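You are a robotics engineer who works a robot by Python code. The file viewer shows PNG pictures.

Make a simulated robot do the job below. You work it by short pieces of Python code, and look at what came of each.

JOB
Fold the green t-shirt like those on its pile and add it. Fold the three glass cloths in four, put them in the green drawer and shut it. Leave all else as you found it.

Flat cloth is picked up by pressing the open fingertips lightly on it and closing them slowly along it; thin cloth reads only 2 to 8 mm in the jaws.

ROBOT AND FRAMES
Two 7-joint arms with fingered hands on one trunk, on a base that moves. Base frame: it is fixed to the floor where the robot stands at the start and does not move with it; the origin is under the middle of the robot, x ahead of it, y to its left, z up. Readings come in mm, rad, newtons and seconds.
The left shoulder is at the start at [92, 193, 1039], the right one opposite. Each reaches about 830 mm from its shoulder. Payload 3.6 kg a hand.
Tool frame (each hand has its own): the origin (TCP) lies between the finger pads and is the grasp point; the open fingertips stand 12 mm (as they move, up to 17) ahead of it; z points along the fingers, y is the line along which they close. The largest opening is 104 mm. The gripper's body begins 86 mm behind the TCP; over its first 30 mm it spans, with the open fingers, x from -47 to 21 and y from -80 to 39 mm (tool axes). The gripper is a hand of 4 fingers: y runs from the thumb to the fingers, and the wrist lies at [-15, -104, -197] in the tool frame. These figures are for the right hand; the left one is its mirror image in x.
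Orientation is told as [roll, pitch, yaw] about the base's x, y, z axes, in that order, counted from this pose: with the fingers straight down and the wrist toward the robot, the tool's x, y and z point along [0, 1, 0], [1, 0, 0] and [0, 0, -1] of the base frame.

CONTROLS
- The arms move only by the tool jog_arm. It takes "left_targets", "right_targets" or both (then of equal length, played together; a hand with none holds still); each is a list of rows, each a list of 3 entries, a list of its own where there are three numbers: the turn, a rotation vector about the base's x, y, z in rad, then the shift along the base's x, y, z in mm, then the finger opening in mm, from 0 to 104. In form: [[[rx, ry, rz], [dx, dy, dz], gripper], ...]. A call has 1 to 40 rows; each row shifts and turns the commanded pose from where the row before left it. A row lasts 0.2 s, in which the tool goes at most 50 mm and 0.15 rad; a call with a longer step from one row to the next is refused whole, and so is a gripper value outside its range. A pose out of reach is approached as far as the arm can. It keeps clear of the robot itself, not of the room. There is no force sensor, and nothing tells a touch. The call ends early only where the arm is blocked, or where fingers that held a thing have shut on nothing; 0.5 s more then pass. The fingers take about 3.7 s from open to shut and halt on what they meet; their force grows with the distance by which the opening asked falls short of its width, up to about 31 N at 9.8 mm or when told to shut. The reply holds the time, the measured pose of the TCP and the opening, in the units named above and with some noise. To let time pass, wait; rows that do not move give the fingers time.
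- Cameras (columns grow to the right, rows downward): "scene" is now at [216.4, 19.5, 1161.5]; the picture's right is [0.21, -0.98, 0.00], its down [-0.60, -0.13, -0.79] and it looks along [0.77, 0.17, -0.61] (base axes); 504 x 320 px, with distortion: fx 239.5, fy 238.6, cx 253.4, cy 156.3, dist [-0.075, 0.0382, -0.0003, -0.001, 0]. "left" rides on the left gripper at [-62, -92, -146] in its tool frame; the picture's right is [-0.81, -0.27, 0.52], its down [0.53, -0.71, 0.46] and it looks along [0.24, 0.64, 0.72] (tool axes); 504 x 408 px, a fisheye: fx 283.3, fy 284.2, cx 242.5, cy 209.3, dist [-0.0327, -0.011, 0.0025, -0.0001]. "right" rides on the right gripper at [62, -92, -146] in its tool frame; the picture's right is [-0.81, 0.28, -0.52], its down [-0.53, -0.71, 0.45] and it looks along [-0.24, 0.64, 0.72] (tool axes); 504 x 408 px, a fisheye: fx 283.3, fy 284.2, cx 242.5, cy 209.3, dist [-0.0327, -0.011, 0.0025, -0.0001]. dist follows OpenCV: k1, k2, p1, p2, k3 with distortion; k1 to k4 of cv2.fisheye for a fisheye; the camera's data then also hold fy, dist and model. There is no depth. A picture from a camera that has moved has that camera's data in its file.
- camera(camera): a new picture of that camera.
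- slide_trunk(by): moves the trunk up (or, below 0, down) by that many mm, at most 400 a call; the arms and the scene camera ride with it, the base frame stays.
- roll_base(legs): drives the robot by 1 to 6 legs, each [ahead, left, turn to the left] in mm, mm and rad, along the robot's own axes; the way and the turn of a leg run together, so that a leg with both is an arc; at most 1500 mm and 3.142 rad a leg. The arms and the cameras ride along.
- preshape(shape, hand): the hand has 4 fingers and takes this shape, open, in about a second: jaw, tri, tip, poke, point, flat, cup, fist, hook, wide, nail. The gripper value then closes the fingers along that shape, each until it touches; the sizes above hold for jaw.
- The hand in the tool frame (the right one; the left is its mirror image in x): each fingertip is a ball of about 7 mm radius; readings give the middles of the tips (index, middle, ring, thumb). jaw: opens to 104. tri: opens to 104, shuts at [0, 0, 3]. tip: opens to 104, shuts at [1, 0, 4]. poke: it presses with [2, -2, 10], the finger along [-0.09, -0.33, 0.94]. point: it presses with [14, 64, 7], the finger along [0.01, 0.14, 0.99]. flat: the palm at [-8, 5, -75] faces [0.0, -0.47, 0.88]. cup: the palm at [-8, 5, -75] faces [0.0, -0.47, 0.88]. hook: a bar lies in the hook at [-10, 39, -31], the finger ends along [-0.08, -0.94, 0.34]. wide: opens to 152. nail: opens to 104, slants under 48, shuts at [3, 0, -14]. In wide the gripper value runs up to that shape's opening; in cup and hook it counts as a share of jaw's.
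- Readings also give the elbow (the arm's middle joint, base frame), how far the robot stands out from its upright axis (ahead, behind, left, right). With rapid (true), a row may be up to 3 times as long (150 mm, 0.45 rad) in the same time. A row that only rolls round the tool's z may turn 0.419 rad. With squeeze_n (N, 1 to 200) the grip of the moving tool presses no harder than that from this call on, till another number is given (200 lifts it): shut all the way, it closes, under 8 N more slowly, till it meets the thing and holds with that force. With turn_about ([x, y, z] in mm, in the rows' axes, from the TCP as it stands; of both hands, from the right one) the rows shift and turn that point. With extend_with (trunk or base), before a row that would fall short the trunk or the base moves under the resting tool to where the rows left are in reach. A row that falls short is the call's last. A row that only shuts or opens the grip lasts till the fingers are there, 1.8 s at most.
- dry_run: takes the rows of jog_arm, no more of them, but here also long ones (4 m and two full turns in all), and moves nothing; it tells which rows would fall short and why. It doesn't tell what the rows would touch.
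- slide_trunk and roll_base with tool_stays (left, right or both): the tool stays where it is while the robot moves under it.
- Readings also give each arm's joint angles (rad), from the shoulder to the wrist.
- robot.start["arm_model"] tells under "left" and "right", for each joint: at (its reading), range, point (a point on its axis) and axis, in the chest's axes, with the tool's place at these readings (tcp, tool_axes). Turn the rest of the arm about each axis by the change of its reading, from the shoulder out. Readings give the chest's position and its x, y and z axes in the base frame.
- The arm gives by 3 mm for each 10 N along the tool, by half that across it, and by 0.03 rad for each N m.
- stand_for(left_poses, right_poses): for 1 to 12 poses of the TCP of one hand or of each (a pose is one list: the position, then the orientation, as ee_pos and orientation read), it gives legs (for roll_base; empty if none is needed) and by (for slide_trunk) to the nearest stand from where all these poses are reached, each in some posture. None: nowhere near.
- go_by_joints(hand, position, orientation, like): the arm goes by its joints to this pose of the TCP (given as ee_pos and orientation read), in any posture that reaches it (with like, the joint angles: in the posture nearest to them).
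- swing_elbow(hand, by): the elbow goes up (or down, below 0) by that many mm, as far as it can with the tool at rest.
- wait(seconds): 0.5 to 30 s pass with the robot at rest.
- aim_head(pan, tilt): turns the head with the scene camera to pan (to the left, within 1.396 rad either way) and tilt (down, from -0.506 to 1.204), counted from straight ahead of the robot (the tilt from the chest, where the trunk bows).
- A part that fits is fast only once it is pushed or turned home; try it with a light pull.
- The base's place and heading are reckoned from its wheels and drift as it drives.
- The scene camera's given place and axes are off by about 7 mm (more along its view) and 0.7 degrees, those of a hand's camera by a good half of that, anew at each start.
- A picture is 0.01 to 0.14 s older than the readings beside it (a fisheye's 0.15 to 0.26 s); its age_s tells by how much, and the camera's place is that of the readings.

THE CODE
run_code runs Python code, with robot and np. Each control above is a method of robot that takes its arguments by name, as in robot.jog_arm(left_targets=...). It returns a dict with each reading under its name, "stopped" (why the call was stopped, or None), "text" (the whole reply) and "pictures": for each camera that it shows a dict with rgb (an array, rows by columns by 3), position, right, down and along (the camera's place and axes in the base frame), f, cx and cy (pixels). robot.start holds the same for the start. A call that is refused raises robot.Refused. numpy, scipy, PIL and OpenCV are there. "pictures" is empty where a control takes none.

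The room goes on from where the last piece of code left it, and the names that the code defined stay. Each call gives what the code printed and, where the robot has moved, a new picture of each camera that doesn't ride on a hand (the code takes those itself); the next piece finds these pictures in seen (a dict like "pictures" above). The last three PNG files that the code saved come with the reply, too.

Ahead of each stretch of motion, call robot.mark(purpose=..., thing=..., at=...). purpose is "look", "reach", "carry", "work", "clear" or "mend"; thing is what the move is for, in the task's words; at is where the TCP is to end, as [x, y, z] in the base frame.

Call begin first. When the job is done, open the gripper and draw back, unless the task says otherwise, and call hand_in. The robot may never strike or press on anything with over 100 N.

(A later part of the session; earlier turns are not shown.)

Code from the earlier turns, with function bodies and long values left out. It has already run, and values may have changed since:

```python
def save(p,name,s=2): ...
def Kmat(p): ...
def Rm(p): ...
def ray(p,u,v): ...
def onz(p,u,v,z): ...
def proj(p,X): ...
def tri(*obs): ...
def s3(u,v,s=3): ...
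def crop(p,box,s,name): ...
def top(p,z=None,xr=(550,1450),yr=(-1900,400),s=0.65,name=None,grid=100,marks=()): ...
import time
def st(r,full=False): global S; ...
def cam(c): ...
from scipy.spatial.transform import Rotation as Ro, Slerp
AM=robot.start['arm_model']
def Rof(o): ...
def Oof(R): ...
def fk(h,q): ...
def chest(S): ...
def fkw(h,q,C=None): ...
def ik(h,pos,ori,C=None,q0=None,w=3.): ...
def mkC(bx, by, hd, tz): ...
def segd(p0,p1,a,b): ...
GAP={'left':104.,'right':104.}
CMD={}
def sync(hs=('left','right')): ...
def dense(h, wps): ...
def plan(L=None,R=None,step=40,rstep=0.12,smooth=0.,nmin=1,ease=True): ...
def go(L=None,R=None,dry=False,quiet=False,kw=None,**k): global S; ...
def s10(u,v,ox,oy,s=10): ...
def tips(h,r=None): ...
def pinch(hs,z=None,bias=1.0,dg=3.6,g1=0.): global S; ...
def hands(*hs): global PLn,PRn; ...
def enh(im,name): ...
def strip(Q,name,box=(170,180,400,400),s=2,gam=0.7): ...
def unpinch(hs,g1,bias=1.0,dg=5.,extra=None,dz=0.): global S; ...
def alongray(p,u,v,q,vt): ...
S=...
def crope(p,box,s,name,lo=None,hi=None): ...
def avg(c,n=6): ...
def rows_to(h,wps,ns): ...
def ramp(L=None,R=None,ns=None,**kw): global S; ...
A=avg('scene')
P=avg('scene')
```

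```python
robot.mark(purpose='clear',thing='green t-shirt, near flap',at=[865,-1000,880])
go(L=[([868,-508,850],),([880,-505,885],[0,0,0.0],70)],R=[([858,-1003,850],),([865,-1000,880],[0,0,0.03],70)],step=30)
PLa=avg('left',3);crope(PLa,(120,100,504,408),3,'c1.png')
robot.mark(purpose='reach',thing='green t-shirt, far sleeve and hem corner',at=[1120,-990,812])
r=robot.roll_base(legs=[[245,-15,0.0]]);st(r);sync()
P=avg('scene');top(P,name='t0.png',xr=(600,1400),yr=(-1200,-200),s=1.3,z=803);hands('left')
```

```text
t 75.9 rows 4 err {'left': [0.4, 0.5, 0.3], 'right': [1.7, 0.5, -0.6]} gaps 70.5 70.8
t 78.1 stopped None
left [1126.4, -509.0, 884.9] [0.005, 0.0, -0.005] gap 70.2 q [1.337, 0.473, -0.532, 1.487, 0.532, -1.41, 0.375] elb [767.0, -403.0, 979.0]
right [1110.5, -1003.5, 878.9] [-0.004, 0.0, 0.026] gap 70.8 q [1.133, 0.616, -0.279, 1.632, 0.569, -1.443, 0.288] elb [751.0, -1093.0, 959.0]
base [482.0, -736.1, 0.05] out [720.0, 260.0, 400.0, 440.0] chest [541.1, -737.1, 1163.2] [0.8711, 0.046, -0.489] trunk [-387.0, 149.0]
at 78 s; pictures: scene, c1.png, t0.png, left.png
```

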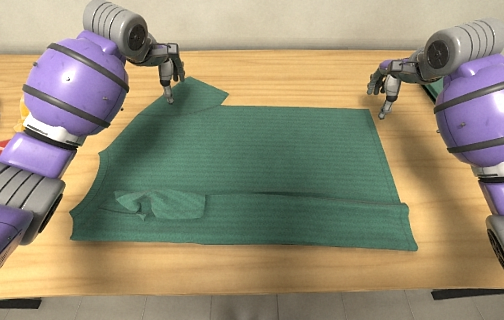

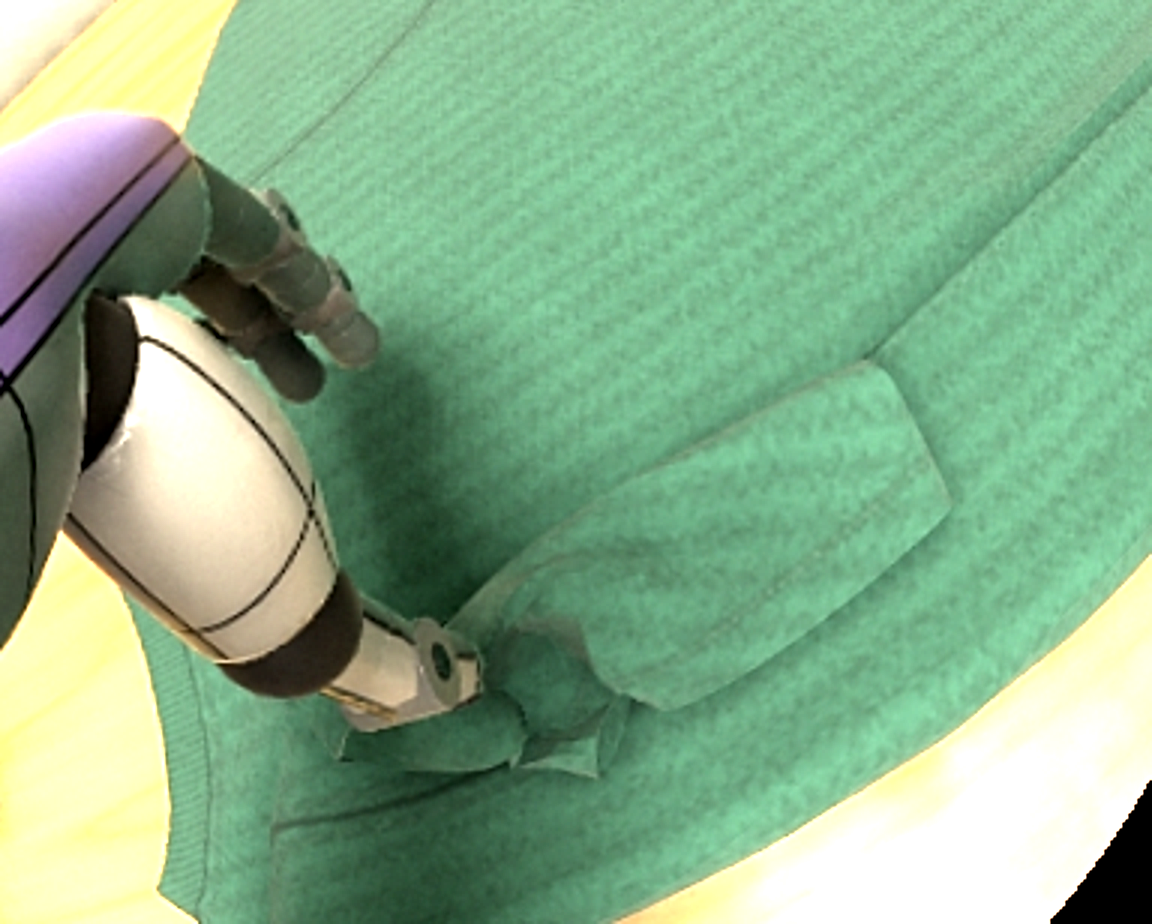

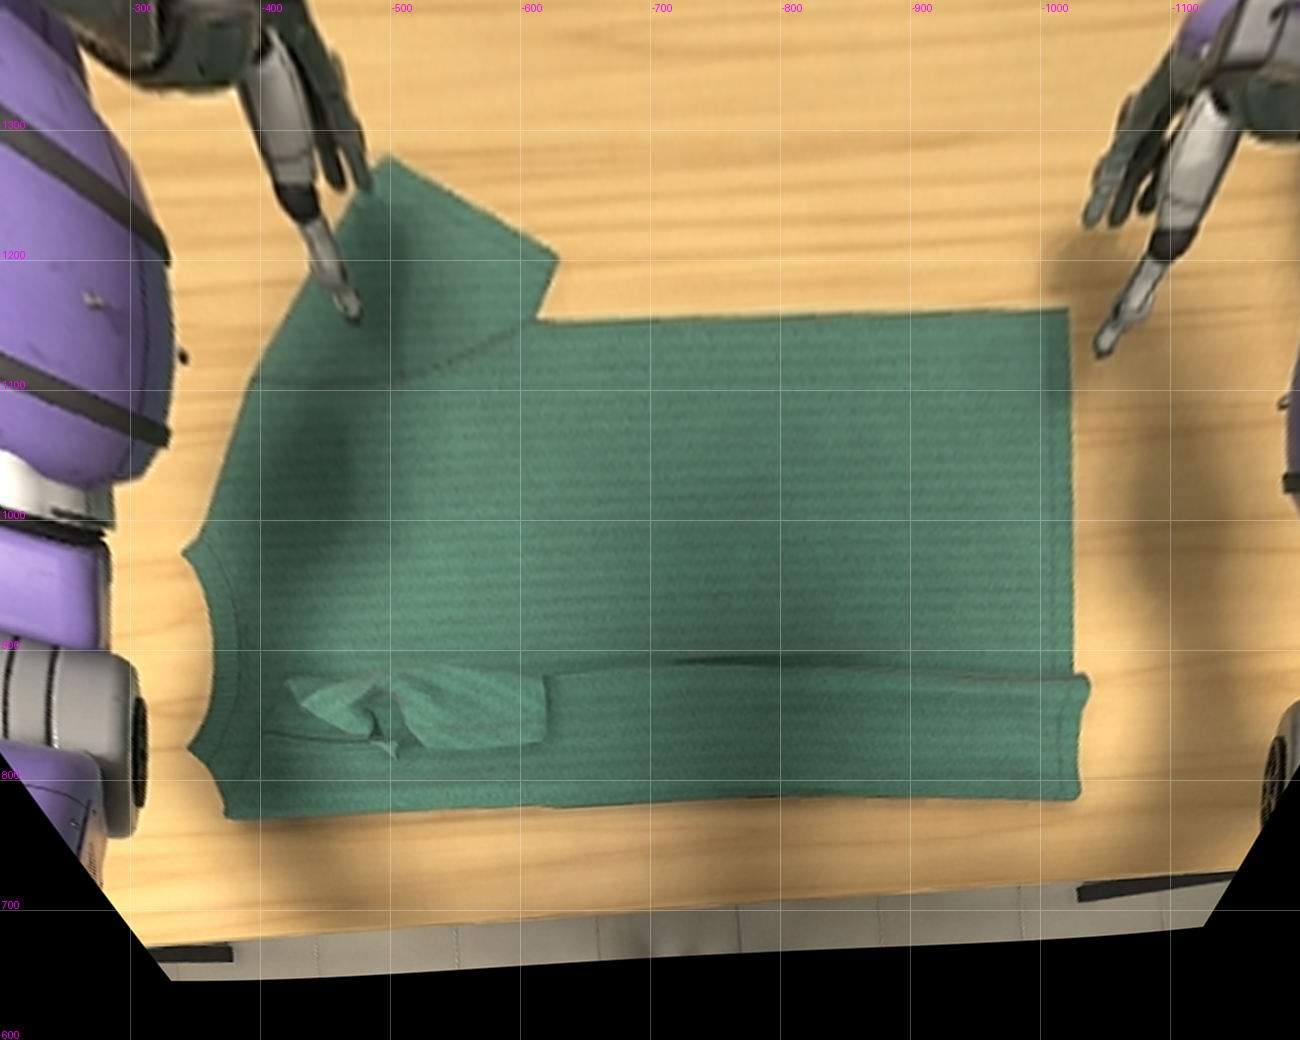

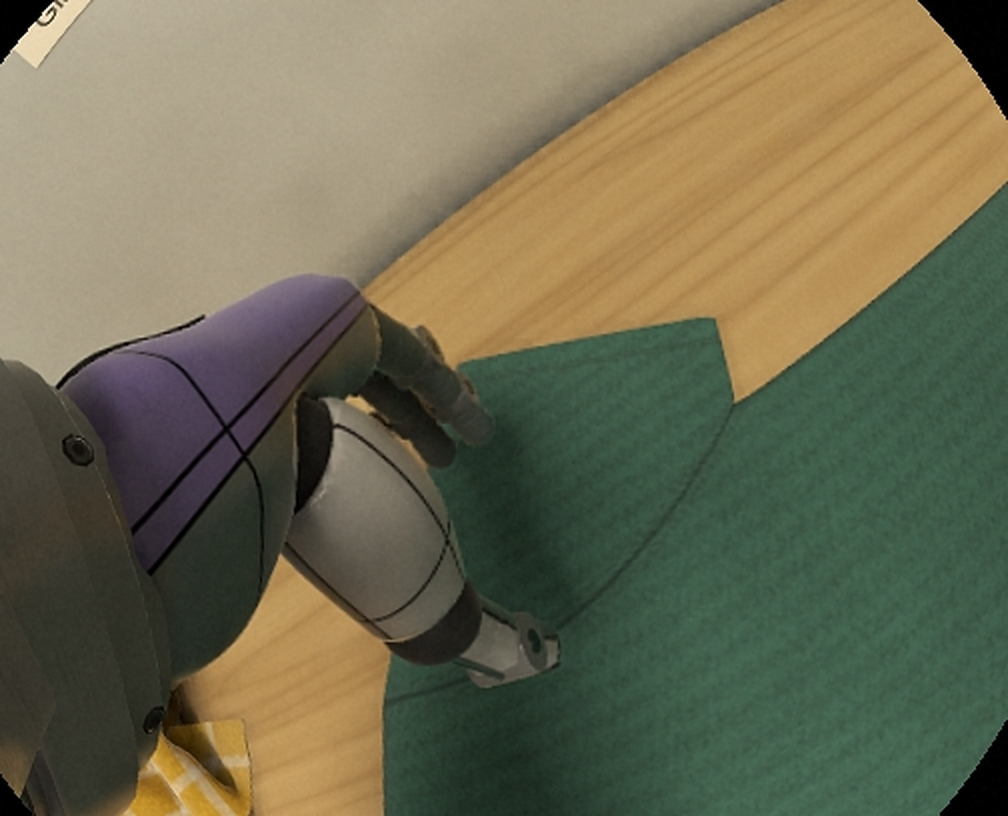

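```python
PRa=cam('right')
print('far hem by right cam / sleeve by left',onz(PLn,*s3(716,318,2),801).round(),onz(PLn,*s3(735,402,2),801).round())
Lw=[([1212,-512,835],[0,-0.015,-0.25],60),([1212,-512,812],)];Rw=[([1124,-988,835],[0,-0.015,0.03],48),([1124,-988,812],)]
go(L=Lw,R=Rw,dry=True)
go(L=Lw[:1],R=Rw[:1],step=30)
hands();print(tips('left'),tips('right'))
top(PRn,name='t0.png',xr=(1040,1240),yr=(-1080,-860),s=4,grid=20,marks=tips('right'));
```

```text
far hem by right cam / sleeve by left [1208. -627.  801.] [1162. -608.  801.]
rows 5 every row is in reach
left fingertips at the last pose, as now bent (base frame): [[1251.0, -528.0, 809.0], [1255.0, -512.0, 809.0], [1260.0, -495.0, 812.0], [1170.0, -501.0, 808.0]]
right fingertips at the last pose, as now bent (base frame): [[1165.0, -980.0, 809.0], [1165.0, -997.0, 809.0], [1167.0, -1014.0, 813.0], [1080.0, -989.0, 809.0]]
t 80.1 rows 5 err {'left': [-0.4, -0.5, 0.6], 'right': [-1.0, 0.2, 0.1]} gaps 60.0 48.2
[[1246.5 -528.   832.2]
 [1250.2 -510.8  832. ]
 [1255.3 -494.7  835.2]
 [1176.  -503.4  832.3]] [[ 1154.3  -981.    832.2]
 [ 1154.3  -997.    831.5]
 [ 1156.  -1014.    835.1]
 [ 1091.2  -988.9   832.1]]
at 80 s; pictures: scene, left.png, right.png, t0.png
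```

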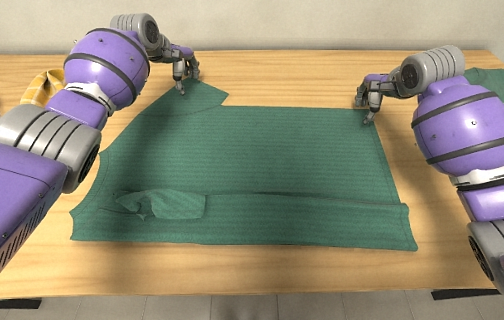

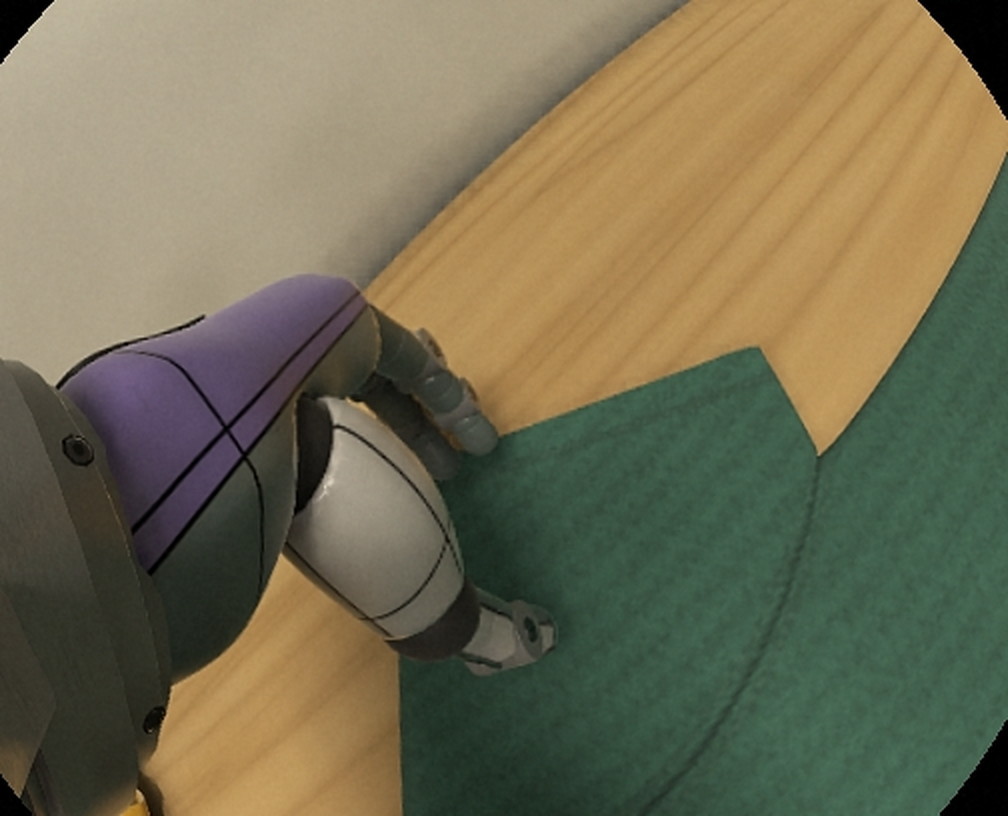

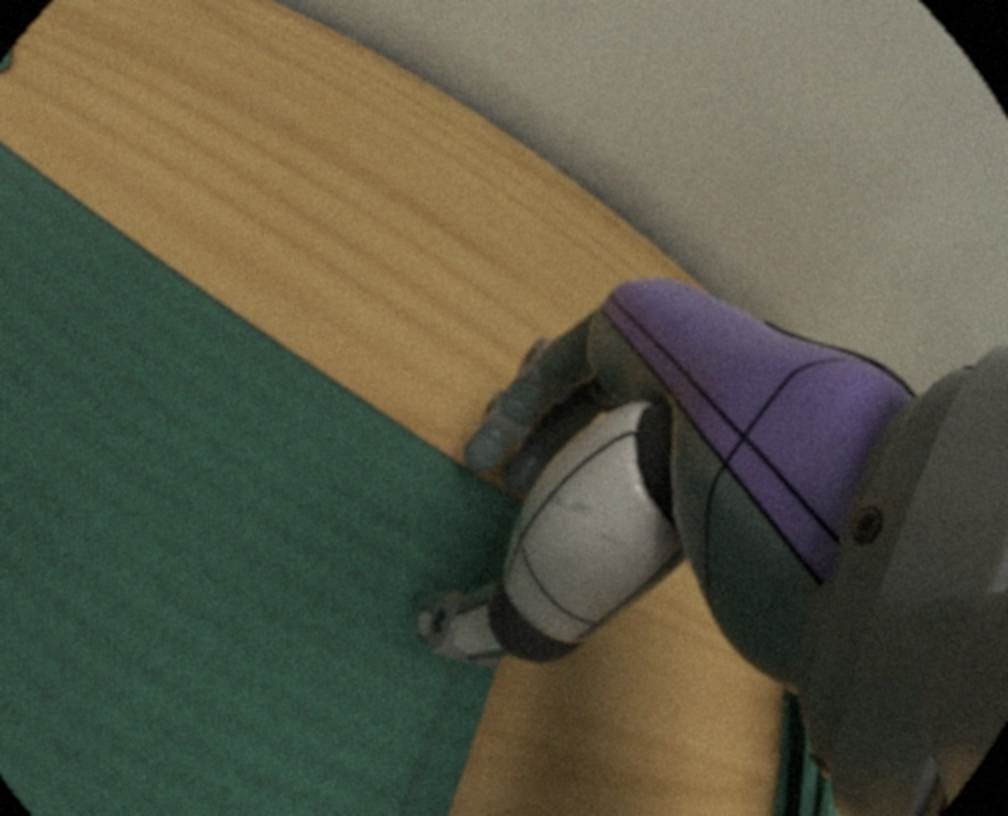

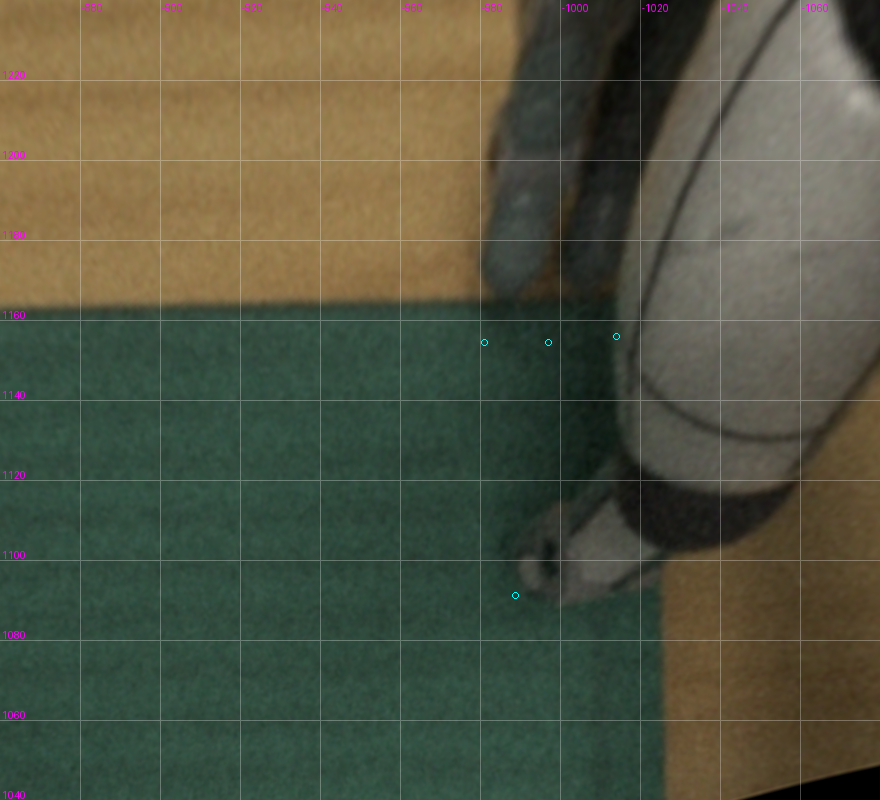

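```python
go(L=[([1214,-512,812],)],R=[([1127,-990,812],)],step=12)
print(tips('left'),tips('right'))
pinch(['left','right'],bias=-1)
print(S['left_fingertips'],S['right_fingertips'])
strip([cam('left')],'left.png',s=3);strip([cam('right')],'right.png',box=(120,180,350,400),s=3)
```

```text
t 81.2 rows 3 err {'left': [0.0, 0.0, 1.3], 'right': [-1.4, 0.5, 2.1]} gaps 60.0 48.2
[[1248.9 -527.5  810. ]
 [1252.6 -510.3  809.8]
 [1257.7 -494.2  813. ]
 [1177.6 -503.2  809.7]] [[ 1156.9  -982.7   811.2]
 [ 1156.9  -998.7   810.5]
 [ 1158.6 -1015.7   814.1]
 [ 1093.8  -990.6   811.1]]
t 85.3 None [('left', 10.0, [1186.7, -505.8, 813.0]), ('right', 13.0, [1103.5, -990.0, 813.8])]
[[-6.2, 12.0, 3.8], [10.8, 11.5, 2.2], [26.3, 7.7, -0.4], [-2.4, -1.7, -0.3]] [[5.2, 11.8, 2.8], [-11.0, 13.7, 2.7], [-27.7, 9.6, -0.3], [0.6, -5.2, -0.4]]
at 85 s; pictures: scene, left.png, right.png
```

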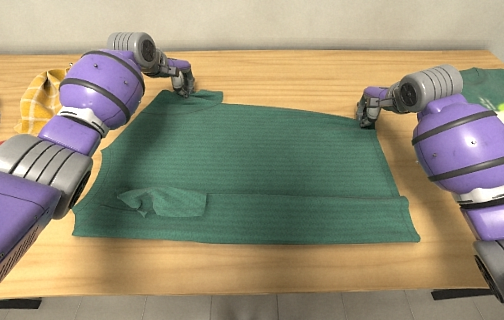

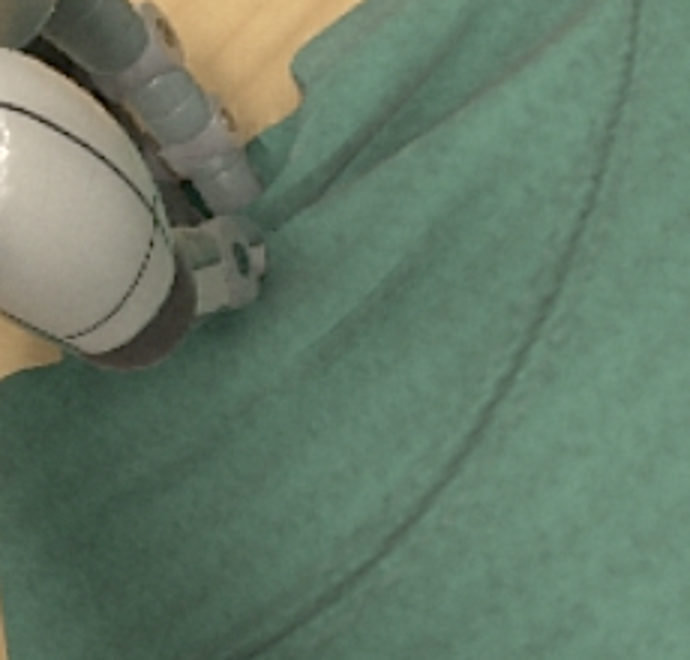

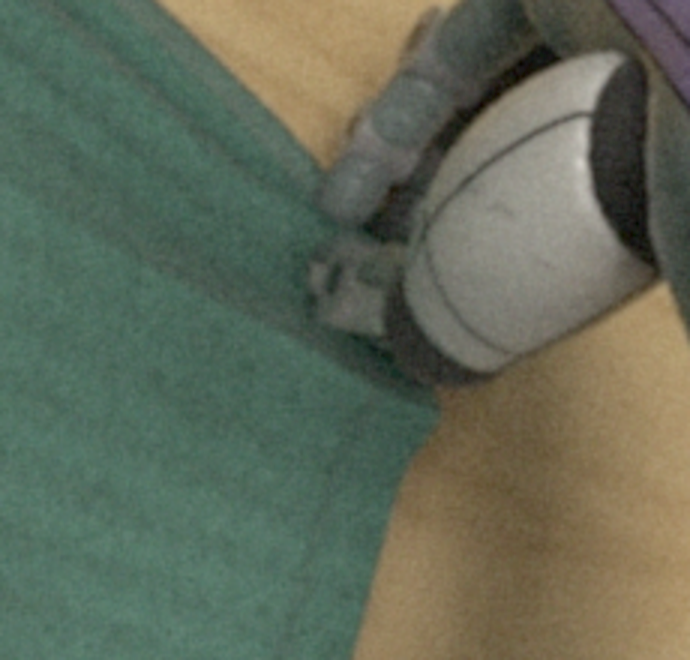

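```python
robot.mark(purpose='work',thing='green t-shirt, far side fold',at=[985,-992,822])
go(L=[([1180,-506,850],)],R=[([1103,-990,845],)],step=14)
print(S['left_fingertips'],S['right_fingertips'])
strip([cam('left')],'left.png',s=3);strip([cam('right')],'right.png',box=(120,180,350,400),s=3)
```

```text
t 86.6 rows 4 err {'left': [0.6, -0.3, 0.8], 'right': [-1.1, 1.0, 0.7]} gaps 8.5 9.2
[[-7.2, 11.5, 3.8], [11.0, 9.2, 2.4], [27.0, 6.0, 0.6], [-0.8, -2.6, -0.9]] [[5.5, 12.6, 4.0], [-10.5, 9.7, 1.9], [-27.3, 8.1, -0.6], [1.1, -2.3, -1.0]]
at 87 s; pictures: scene, left.png, right.png
```

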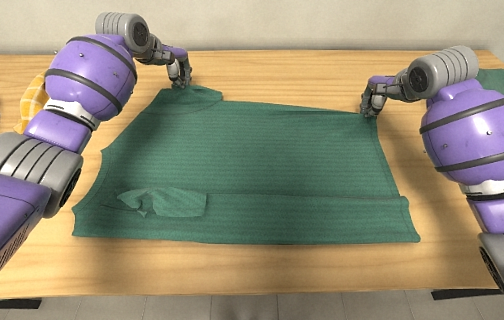

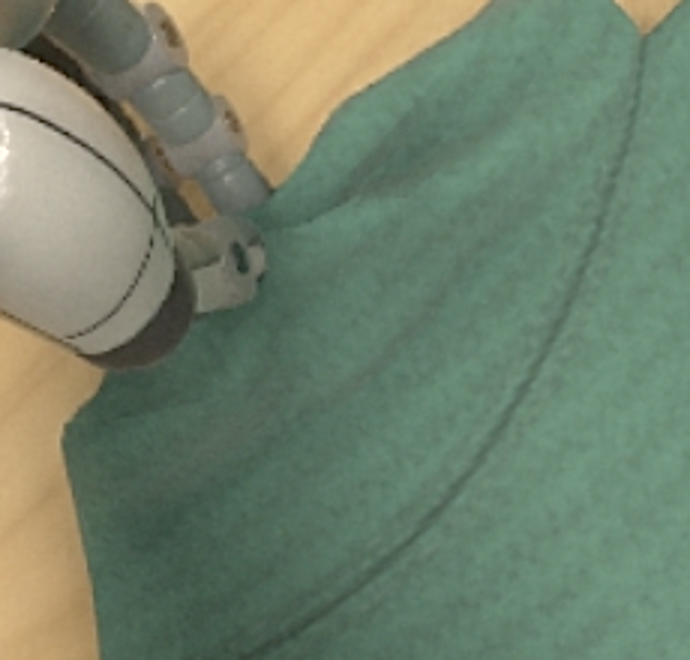

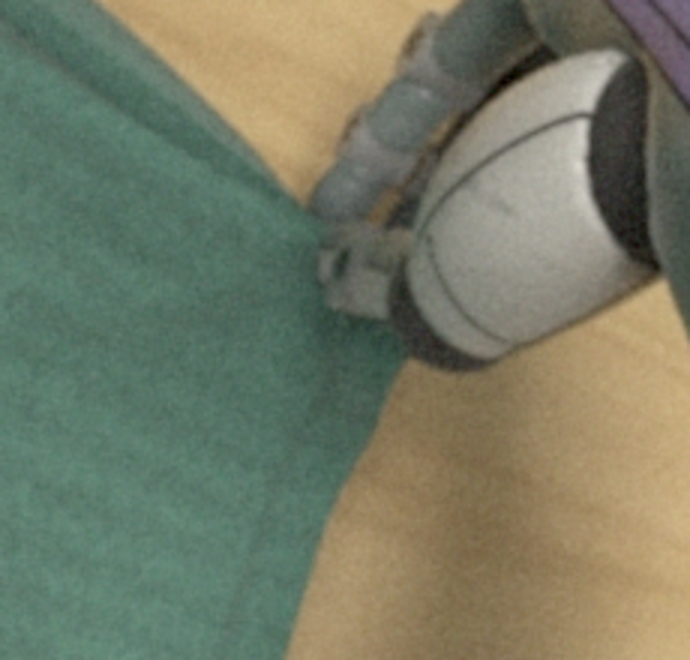

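```python
Lw=[([1130,-508,912],[0,-0.1,-0.15]),([1045,-510,938],[0,-0.25,-0.05]),([962,-511,905],[0,-0.4,0.0]),([918,-511,850],[0,-0.5,0.0])]
Rw=[([1085,-992,858],[0,-0.1,0.03]),([1053,-994,866],[0,-0.25,0.03]),([1024,-995,858],[0,-0.4,0.03]),([1008,-996,838],[0,-0.5,0.03])]
go(L=Lw,R=Rw,dry=True,step=25,smooth=1.5)
go(L=Lw,R=Rw,step=25,smooth=1.5)
P=avg('scene');top(P,name='t0.png',xr=(600,1400),yr=(-1200,-200),s=1.3,z=805);hands()
```

```text
rows 15 every row is in reach
left fingertips at the last pose, as now bent (base frame): [[930.0, -519.0, 852.0], [927.0, -501.0, 852.0], [924.0, -485.0, 853.0], [916.0, -513.0, 849.0]]
right fingertips at the last pose, as now bent (base frame): [[1018.0, -989.0, 840.0], [1016.0, -1006.0, 840.0], [1014.0, -1022.0, 842.0], [1005.0, -994.0, 838.0]]
t 90.7 rows 15 err {'left': [0.3, -1.3, -0.2], 'right': [-1.2, 0.7, 0.3]} gaps 8.2 5.0
at 91 s; pictures: scene, t0.png, left.png, right.png
```

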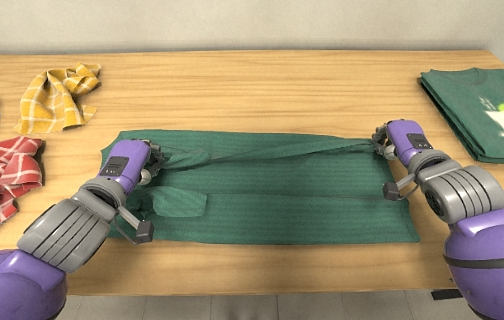

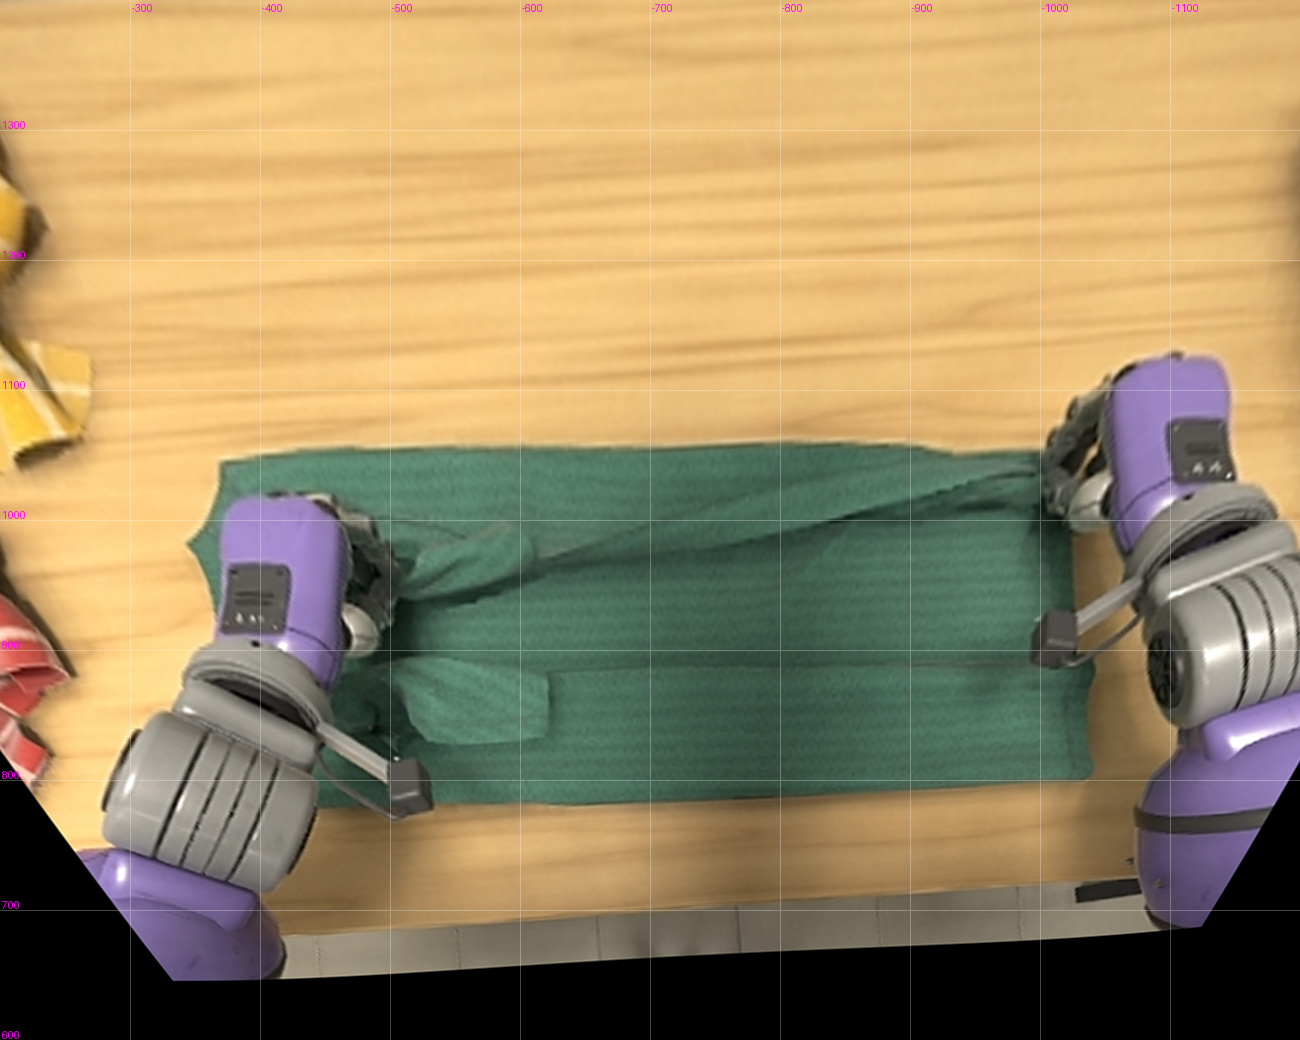

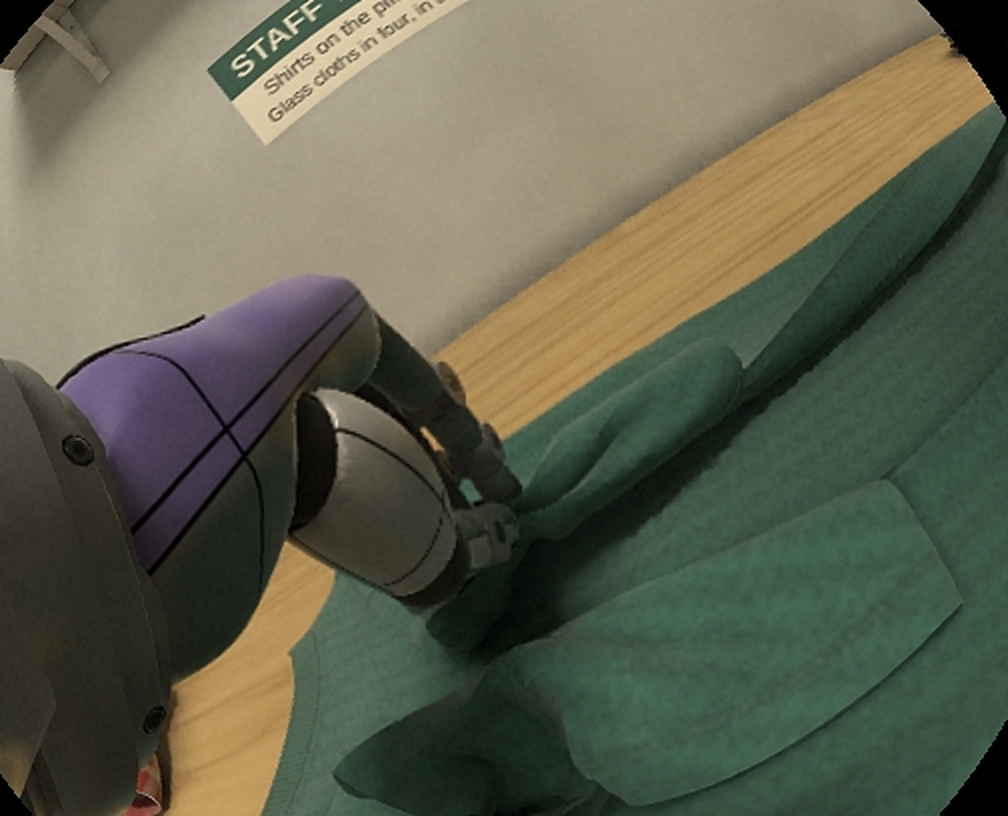

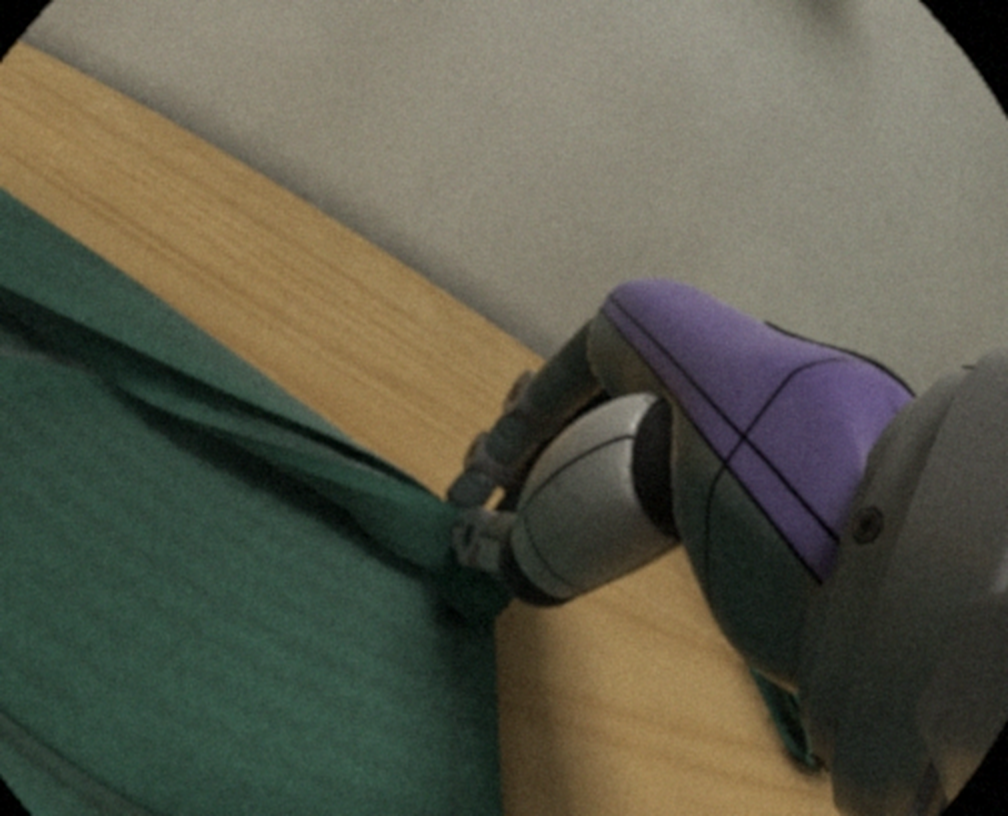

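```python
go(L=[([906,-511,836],),([900,-511,826],)],R=[([988,-999,832],),([976,-1001,823],)],step=14,smooth=1)
P=avg('scene');top(P,name='t0.png',xr=(700,1200),yr=(-1150,-250),s=1.6,z=805);crope(P,(90,110,430,250),4,'c1.png');hands('right')
```

```text
t 92.4 rows 4 err {'left': [0.2, -1.2, -0.4], 'right': [-0.6, 0.9, 1.0]} gaps 8.2 5.0
at 92 s; pictures: scene, t0.png, c1.png, right.png
```

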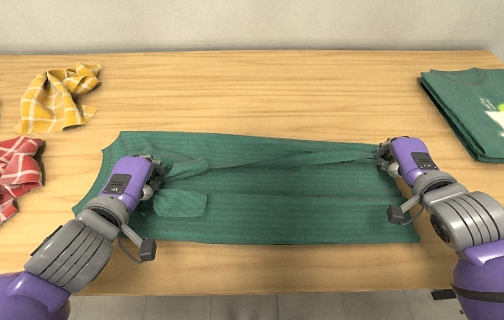

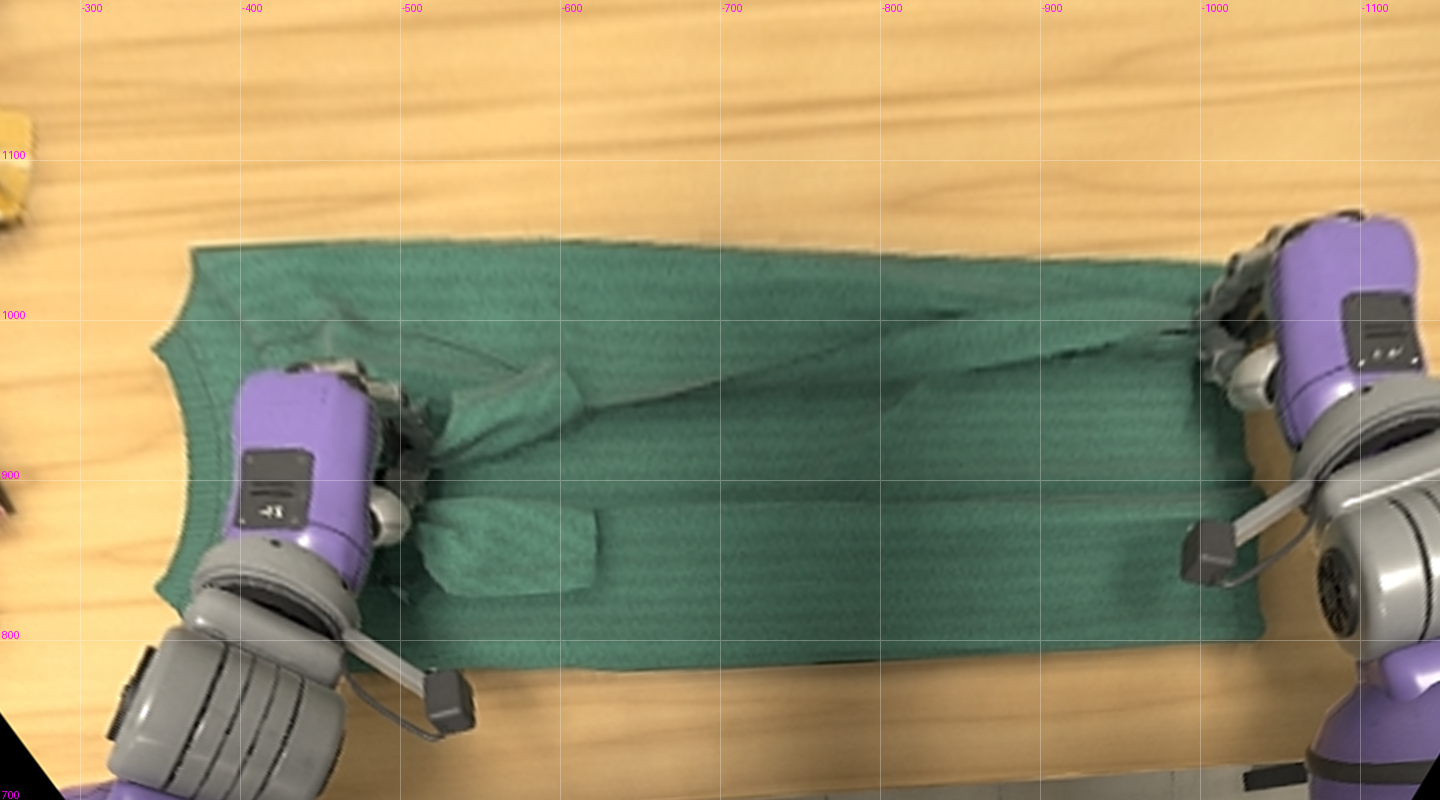

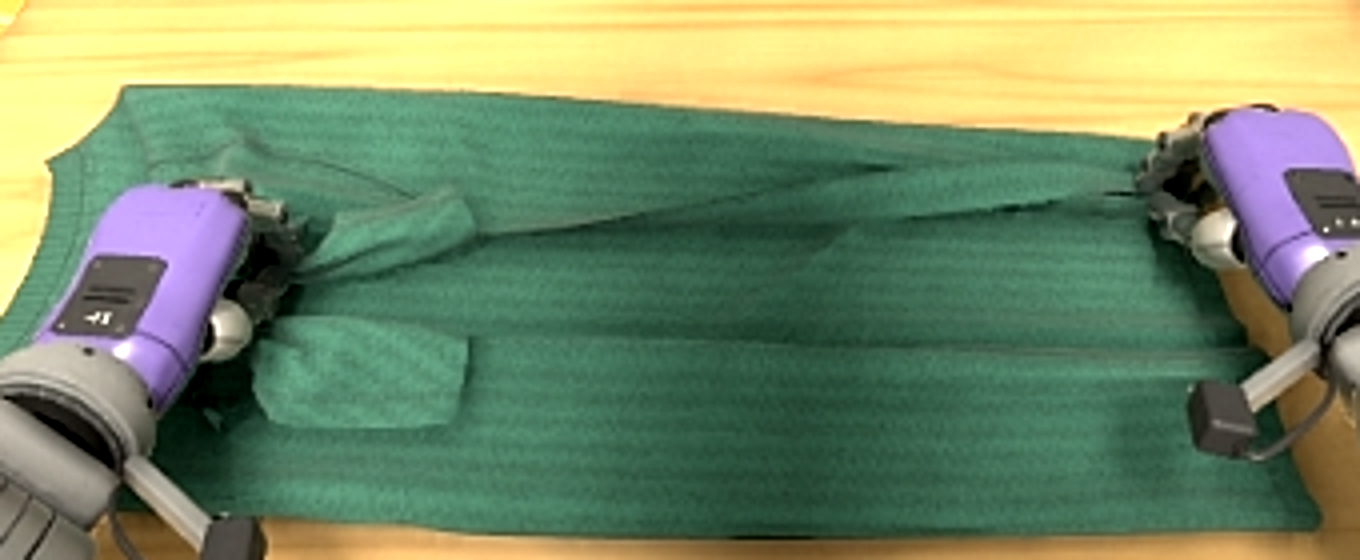

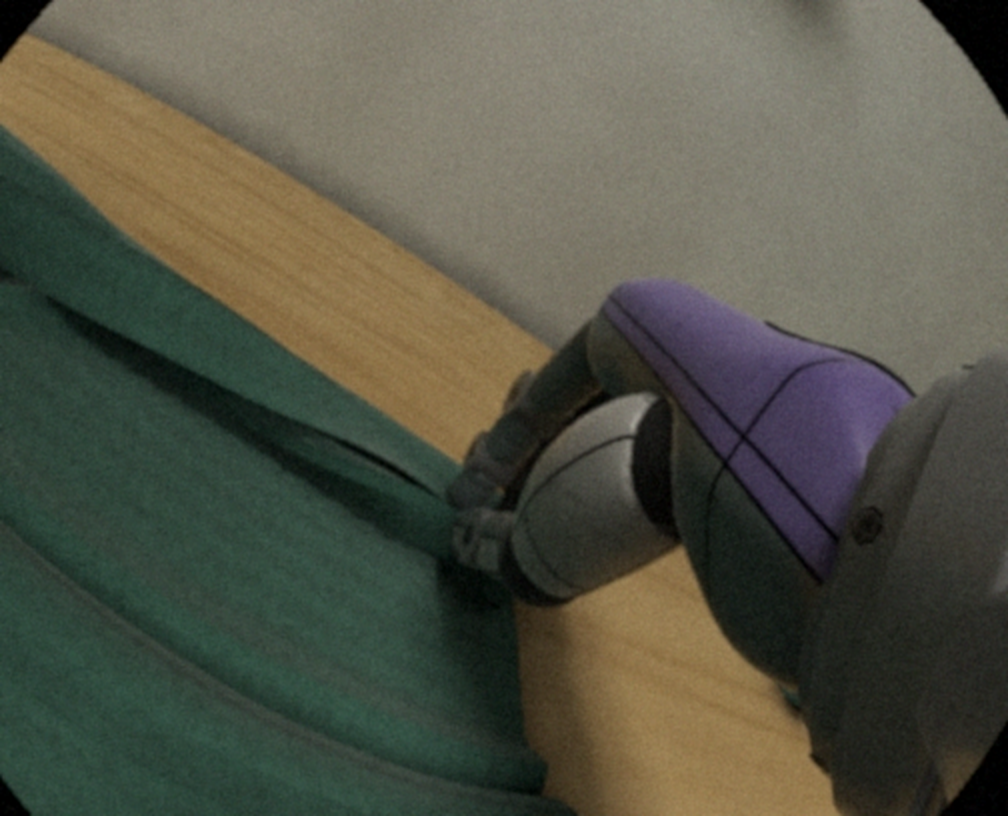

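```python
go(R=[([1002,-1000,824],)],step=12)
robot.mark(purpose='clear',thing='green t-shirt, far flap',at=[960,-1000,900])
ramp(L=[([892,-511,838],None,42),([880,-505,900],[0,-0.3,-0.1],60)],R=[([994,-1000,836],None,42),([970,-1000,900],[0,-0.3,0.2],60)],ns=[6,4])
P=avg('scene');top(P,name='t0.png',xr=(700,1200),yr=(-1150,-250),s=1.6,z=805);crope(P,(60,110,450,260),4,'c1.png')
```

```text
t 93.6 rows 4 err {'right': [-0.9, 0.7, 0.5]} gaps 8.2 5.0
t 95.6 None [('left', 45.2, [891.3, -510.4, 849.7]), ('right', 45.0, [987.2, -999.3, 852.7])]
at 96 s; pictures: scene, t0.png, c1.png
```

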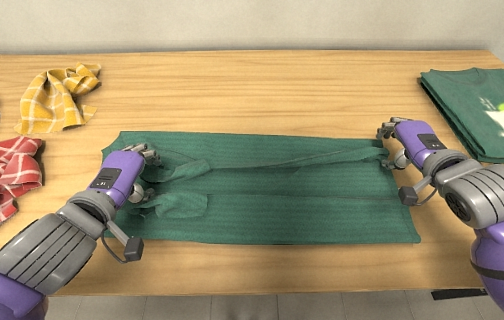

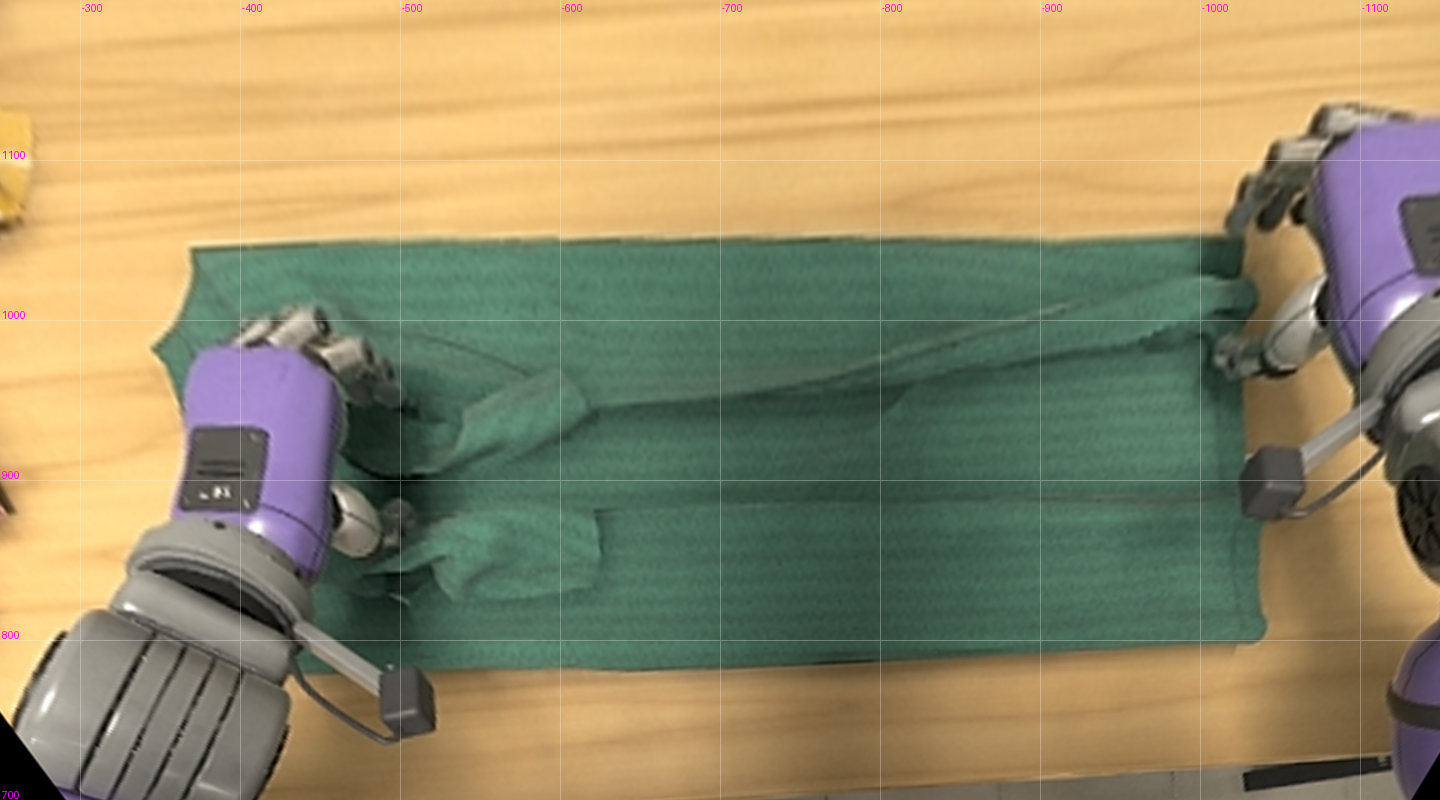

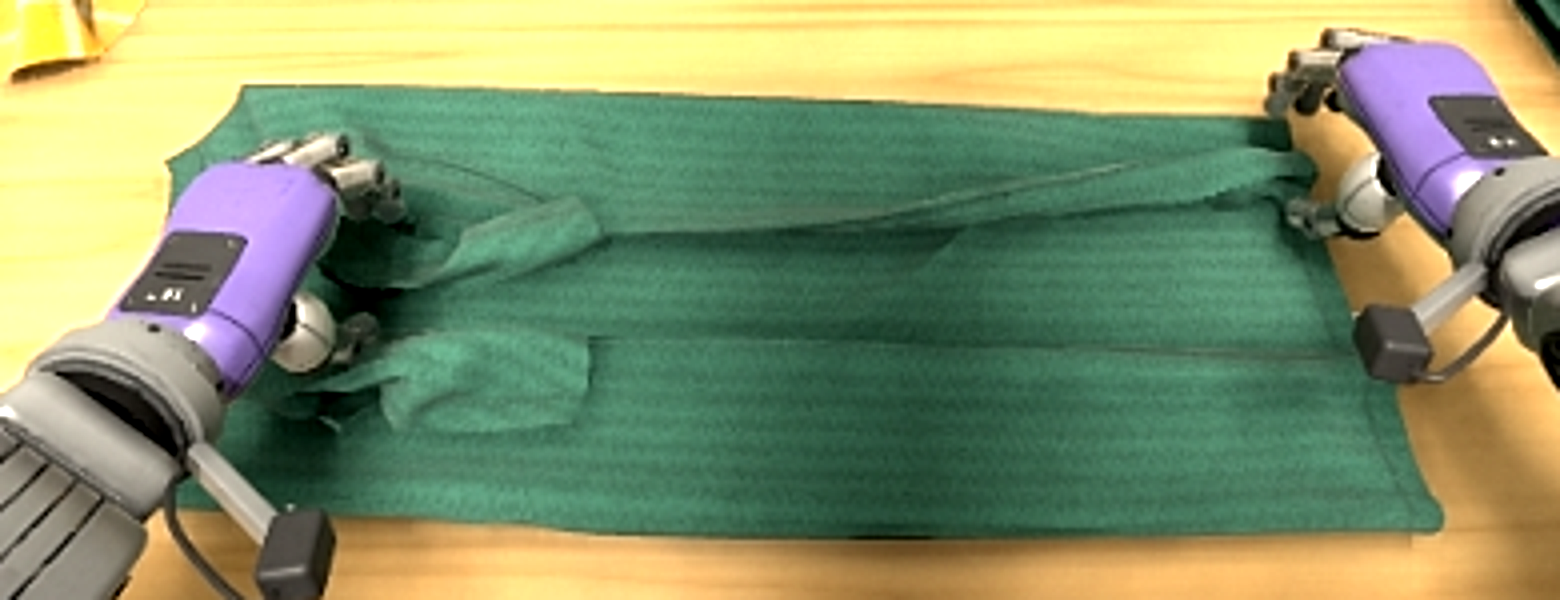

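```python
print(S['text'])
```

```text
time_s: 95.6
left_ee_pos: [891.3, -510.4, 849.7]
left_orientation: [0.0, -0.464, -0.019]
left_finger_gap: 45.2
left_shape: jaw
left_fingertips: [[-5.9, 30.1, 3.6], [10.5, 30.2, 3.7], [28.4, 31.7, 0.0], [0.5, -31.4, 2.3]]
left_joint angles: [0.098, 0.785, -0.161, 2.508, -0.099, -0.929, 0.813]
left_elbow: [473.0, -330.0, 937.0]
left hand out of reach, approached as far as the arm can: row 7 (row 7: joint 4 at its end (1 is at the shoulder); short by 4.0 mm and 0.017 rad)
right_ee_pos: [987.2, -999.3, 852.7]
right_orientation: [-0.007, -0.452, 0.079]
right_finger_gap: 45.0
right_shape: jaw
right_fingertips: [[6.1, 29.3, 4.0], [-10.7, 30.4, 4.2], [-26.6, 31.5, 0.3], [0.1, -30.8, 2.8]]
right_joint angles: [0.255, 0.716, 0.058, 2.26, 0.278, -0.864, 0.497]
right_elbow: [548.0, -1136.0, 919.0]
left joints allow a turn about the tool's z of: [0.873, 0.0]
right joints allow a turn about the tool's z of: [2.618, -0.698]
trunk travel left (down, up): [-387.0, 149.0]
robot x, y, heading: [482.4, -736.1, 0.05]
stands out: [530.0, 260.0, 480.0, 470.0]
chest position: [541.1, -737.1, 1163.3]
chest axes: [[0.8713, 0.046, -0.4886], [-0.0527, 0.9986, 0.0001], [0.4879, 0.0257, 0.8725]]
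head pan, tilt: [0.002, 0.949]
at 96 s; pictures: none, as the robot has not moved
```

```python
sync();GAP['left']=GAP['right']=45.
_ramp=ramp
def ramp(L=None,R=None,ns=None,dry=False,**kw):
    global S
    c0=dict(CMD);g0=dict(GAP)
    T={h+'_targets':rows_to(h,w,ns) for h,w in(('left',L),('right',R)) if w}
    d=robot.dry_run(**T)['text']
    if dry or not d.startswith('every row'):
        CMD.update(c0);GAP.update(g0);print('DRY:',d)
        if dry: return
        raise RuntimeError('not in reach')
    S=robot.jog_arm(**T,**kw)
    print('t',S['time_s'],S['stopped'],[(h,S[h+'_finger_gap'],S[h+'_ee_pos']) for h in('left','right') if h+'_targets' in T])
    if S['stopped'] or 'out of reach' in S['text']: print(S['text']);sync();raise RuntimeError('stopped')
_go=go
def go(L=None,R=None,dry=False,force=False,kw=None,**k):
    if dry: return _go(L=L,R=R,dry=True,**k)
    out=plan(L,R,**{a:b for a,b in k.items() if a!='quiet'})
    d=robot.dry_run(**{h+'_targets':v[0][:40] for h,v in out.items()})['text']
    if not d.startswith('every row') and not force:
        print('DRY:',d);raise RuntimeError('not in reach')
    r=_go(L=L,R=R,kw=kw,**k)
    if 'out of reach' in r['text']: print([l for l in r['text'].split('\n') if 'out of reach' in l])
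    return r
def margin(h,q):
    rg=np.array(AM[h]['range']);return np.minimum(q-rg[:,0],rg[:,1]-q).min()
QN={'left':np.array([1.0,0.8,-0.5,1.9,0.7,-1.3,0.3]),'right':np.array([1.0,0.8,-0.5,1.9,0.7,-1.3,0.3])}
def feas(C,paths):
    worst=0;res=[]
    for h,ps in paths.items():
        q=QN[h]
        for p,o in ps:
            q,e=ik(h,np.array(p,float),o,C,q0=0.5*q+0.5*QN[h]);worst=max(worst,e);res.append(round(e))
    return worst,res
YL,YR=-1.57-0.15,-1.57+0.25
paths={'left':[([1018,-985,812],[0,0,YL]),([1015,-690,1080],[0,-0.2,YL]),([1012,-426,835],[0,-0.4,YL])],
       'right':[([830,-990,812],[0,0,YR]),([822,-690,1080],[0,-0.2,YR]),([815,-426,835],[0,-0.4,YR])]}
t0=time.time();out=[]
for psi in(-0.5,-0.8,-1.1):
  for bx in(450,520):
    for by in(-500,-400,-300,-200):
        w,res=feas(mkC(bx,by,psi,150),paths);out.append((round(w),psi,bx,by,res))
for o in sorted(out)[:10]: print(o)
print(time.time()-t0)
```

```text
(27, -1.1, 520, -400, [23, 0, 0, 0, 0, 27])
(59, -1.1, 520, -500, [0, 0, 0, 0, 0, 59])
(71, -0.8, 520, -400, [71, 0, 0, 0, 0, 25])
(77, -1.1, 450, -400, [55, 0, 0, 11, 0, 77])
(77, -0.8, 520, -500, [2, 0, 0, 0, 0, 77])
(95, -1.1, 520, -300, [95, 0, 0, 23, 0, 0])
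(103, -0.8, 450, -400, [103, 0, 0, 0, 0, 64])
(110, -1.1, 450, -500, [0, 0, 0, 0, 34, 110])
(119, -0.8, 450, -500, [38, 0, 0, 0, 0, 119])
(123, -0.5, 520, -400, [123, 0, 0, 0, 0, 80])
21.38699221611023
at 96 s; pictures: none, as the robot has not moved
```

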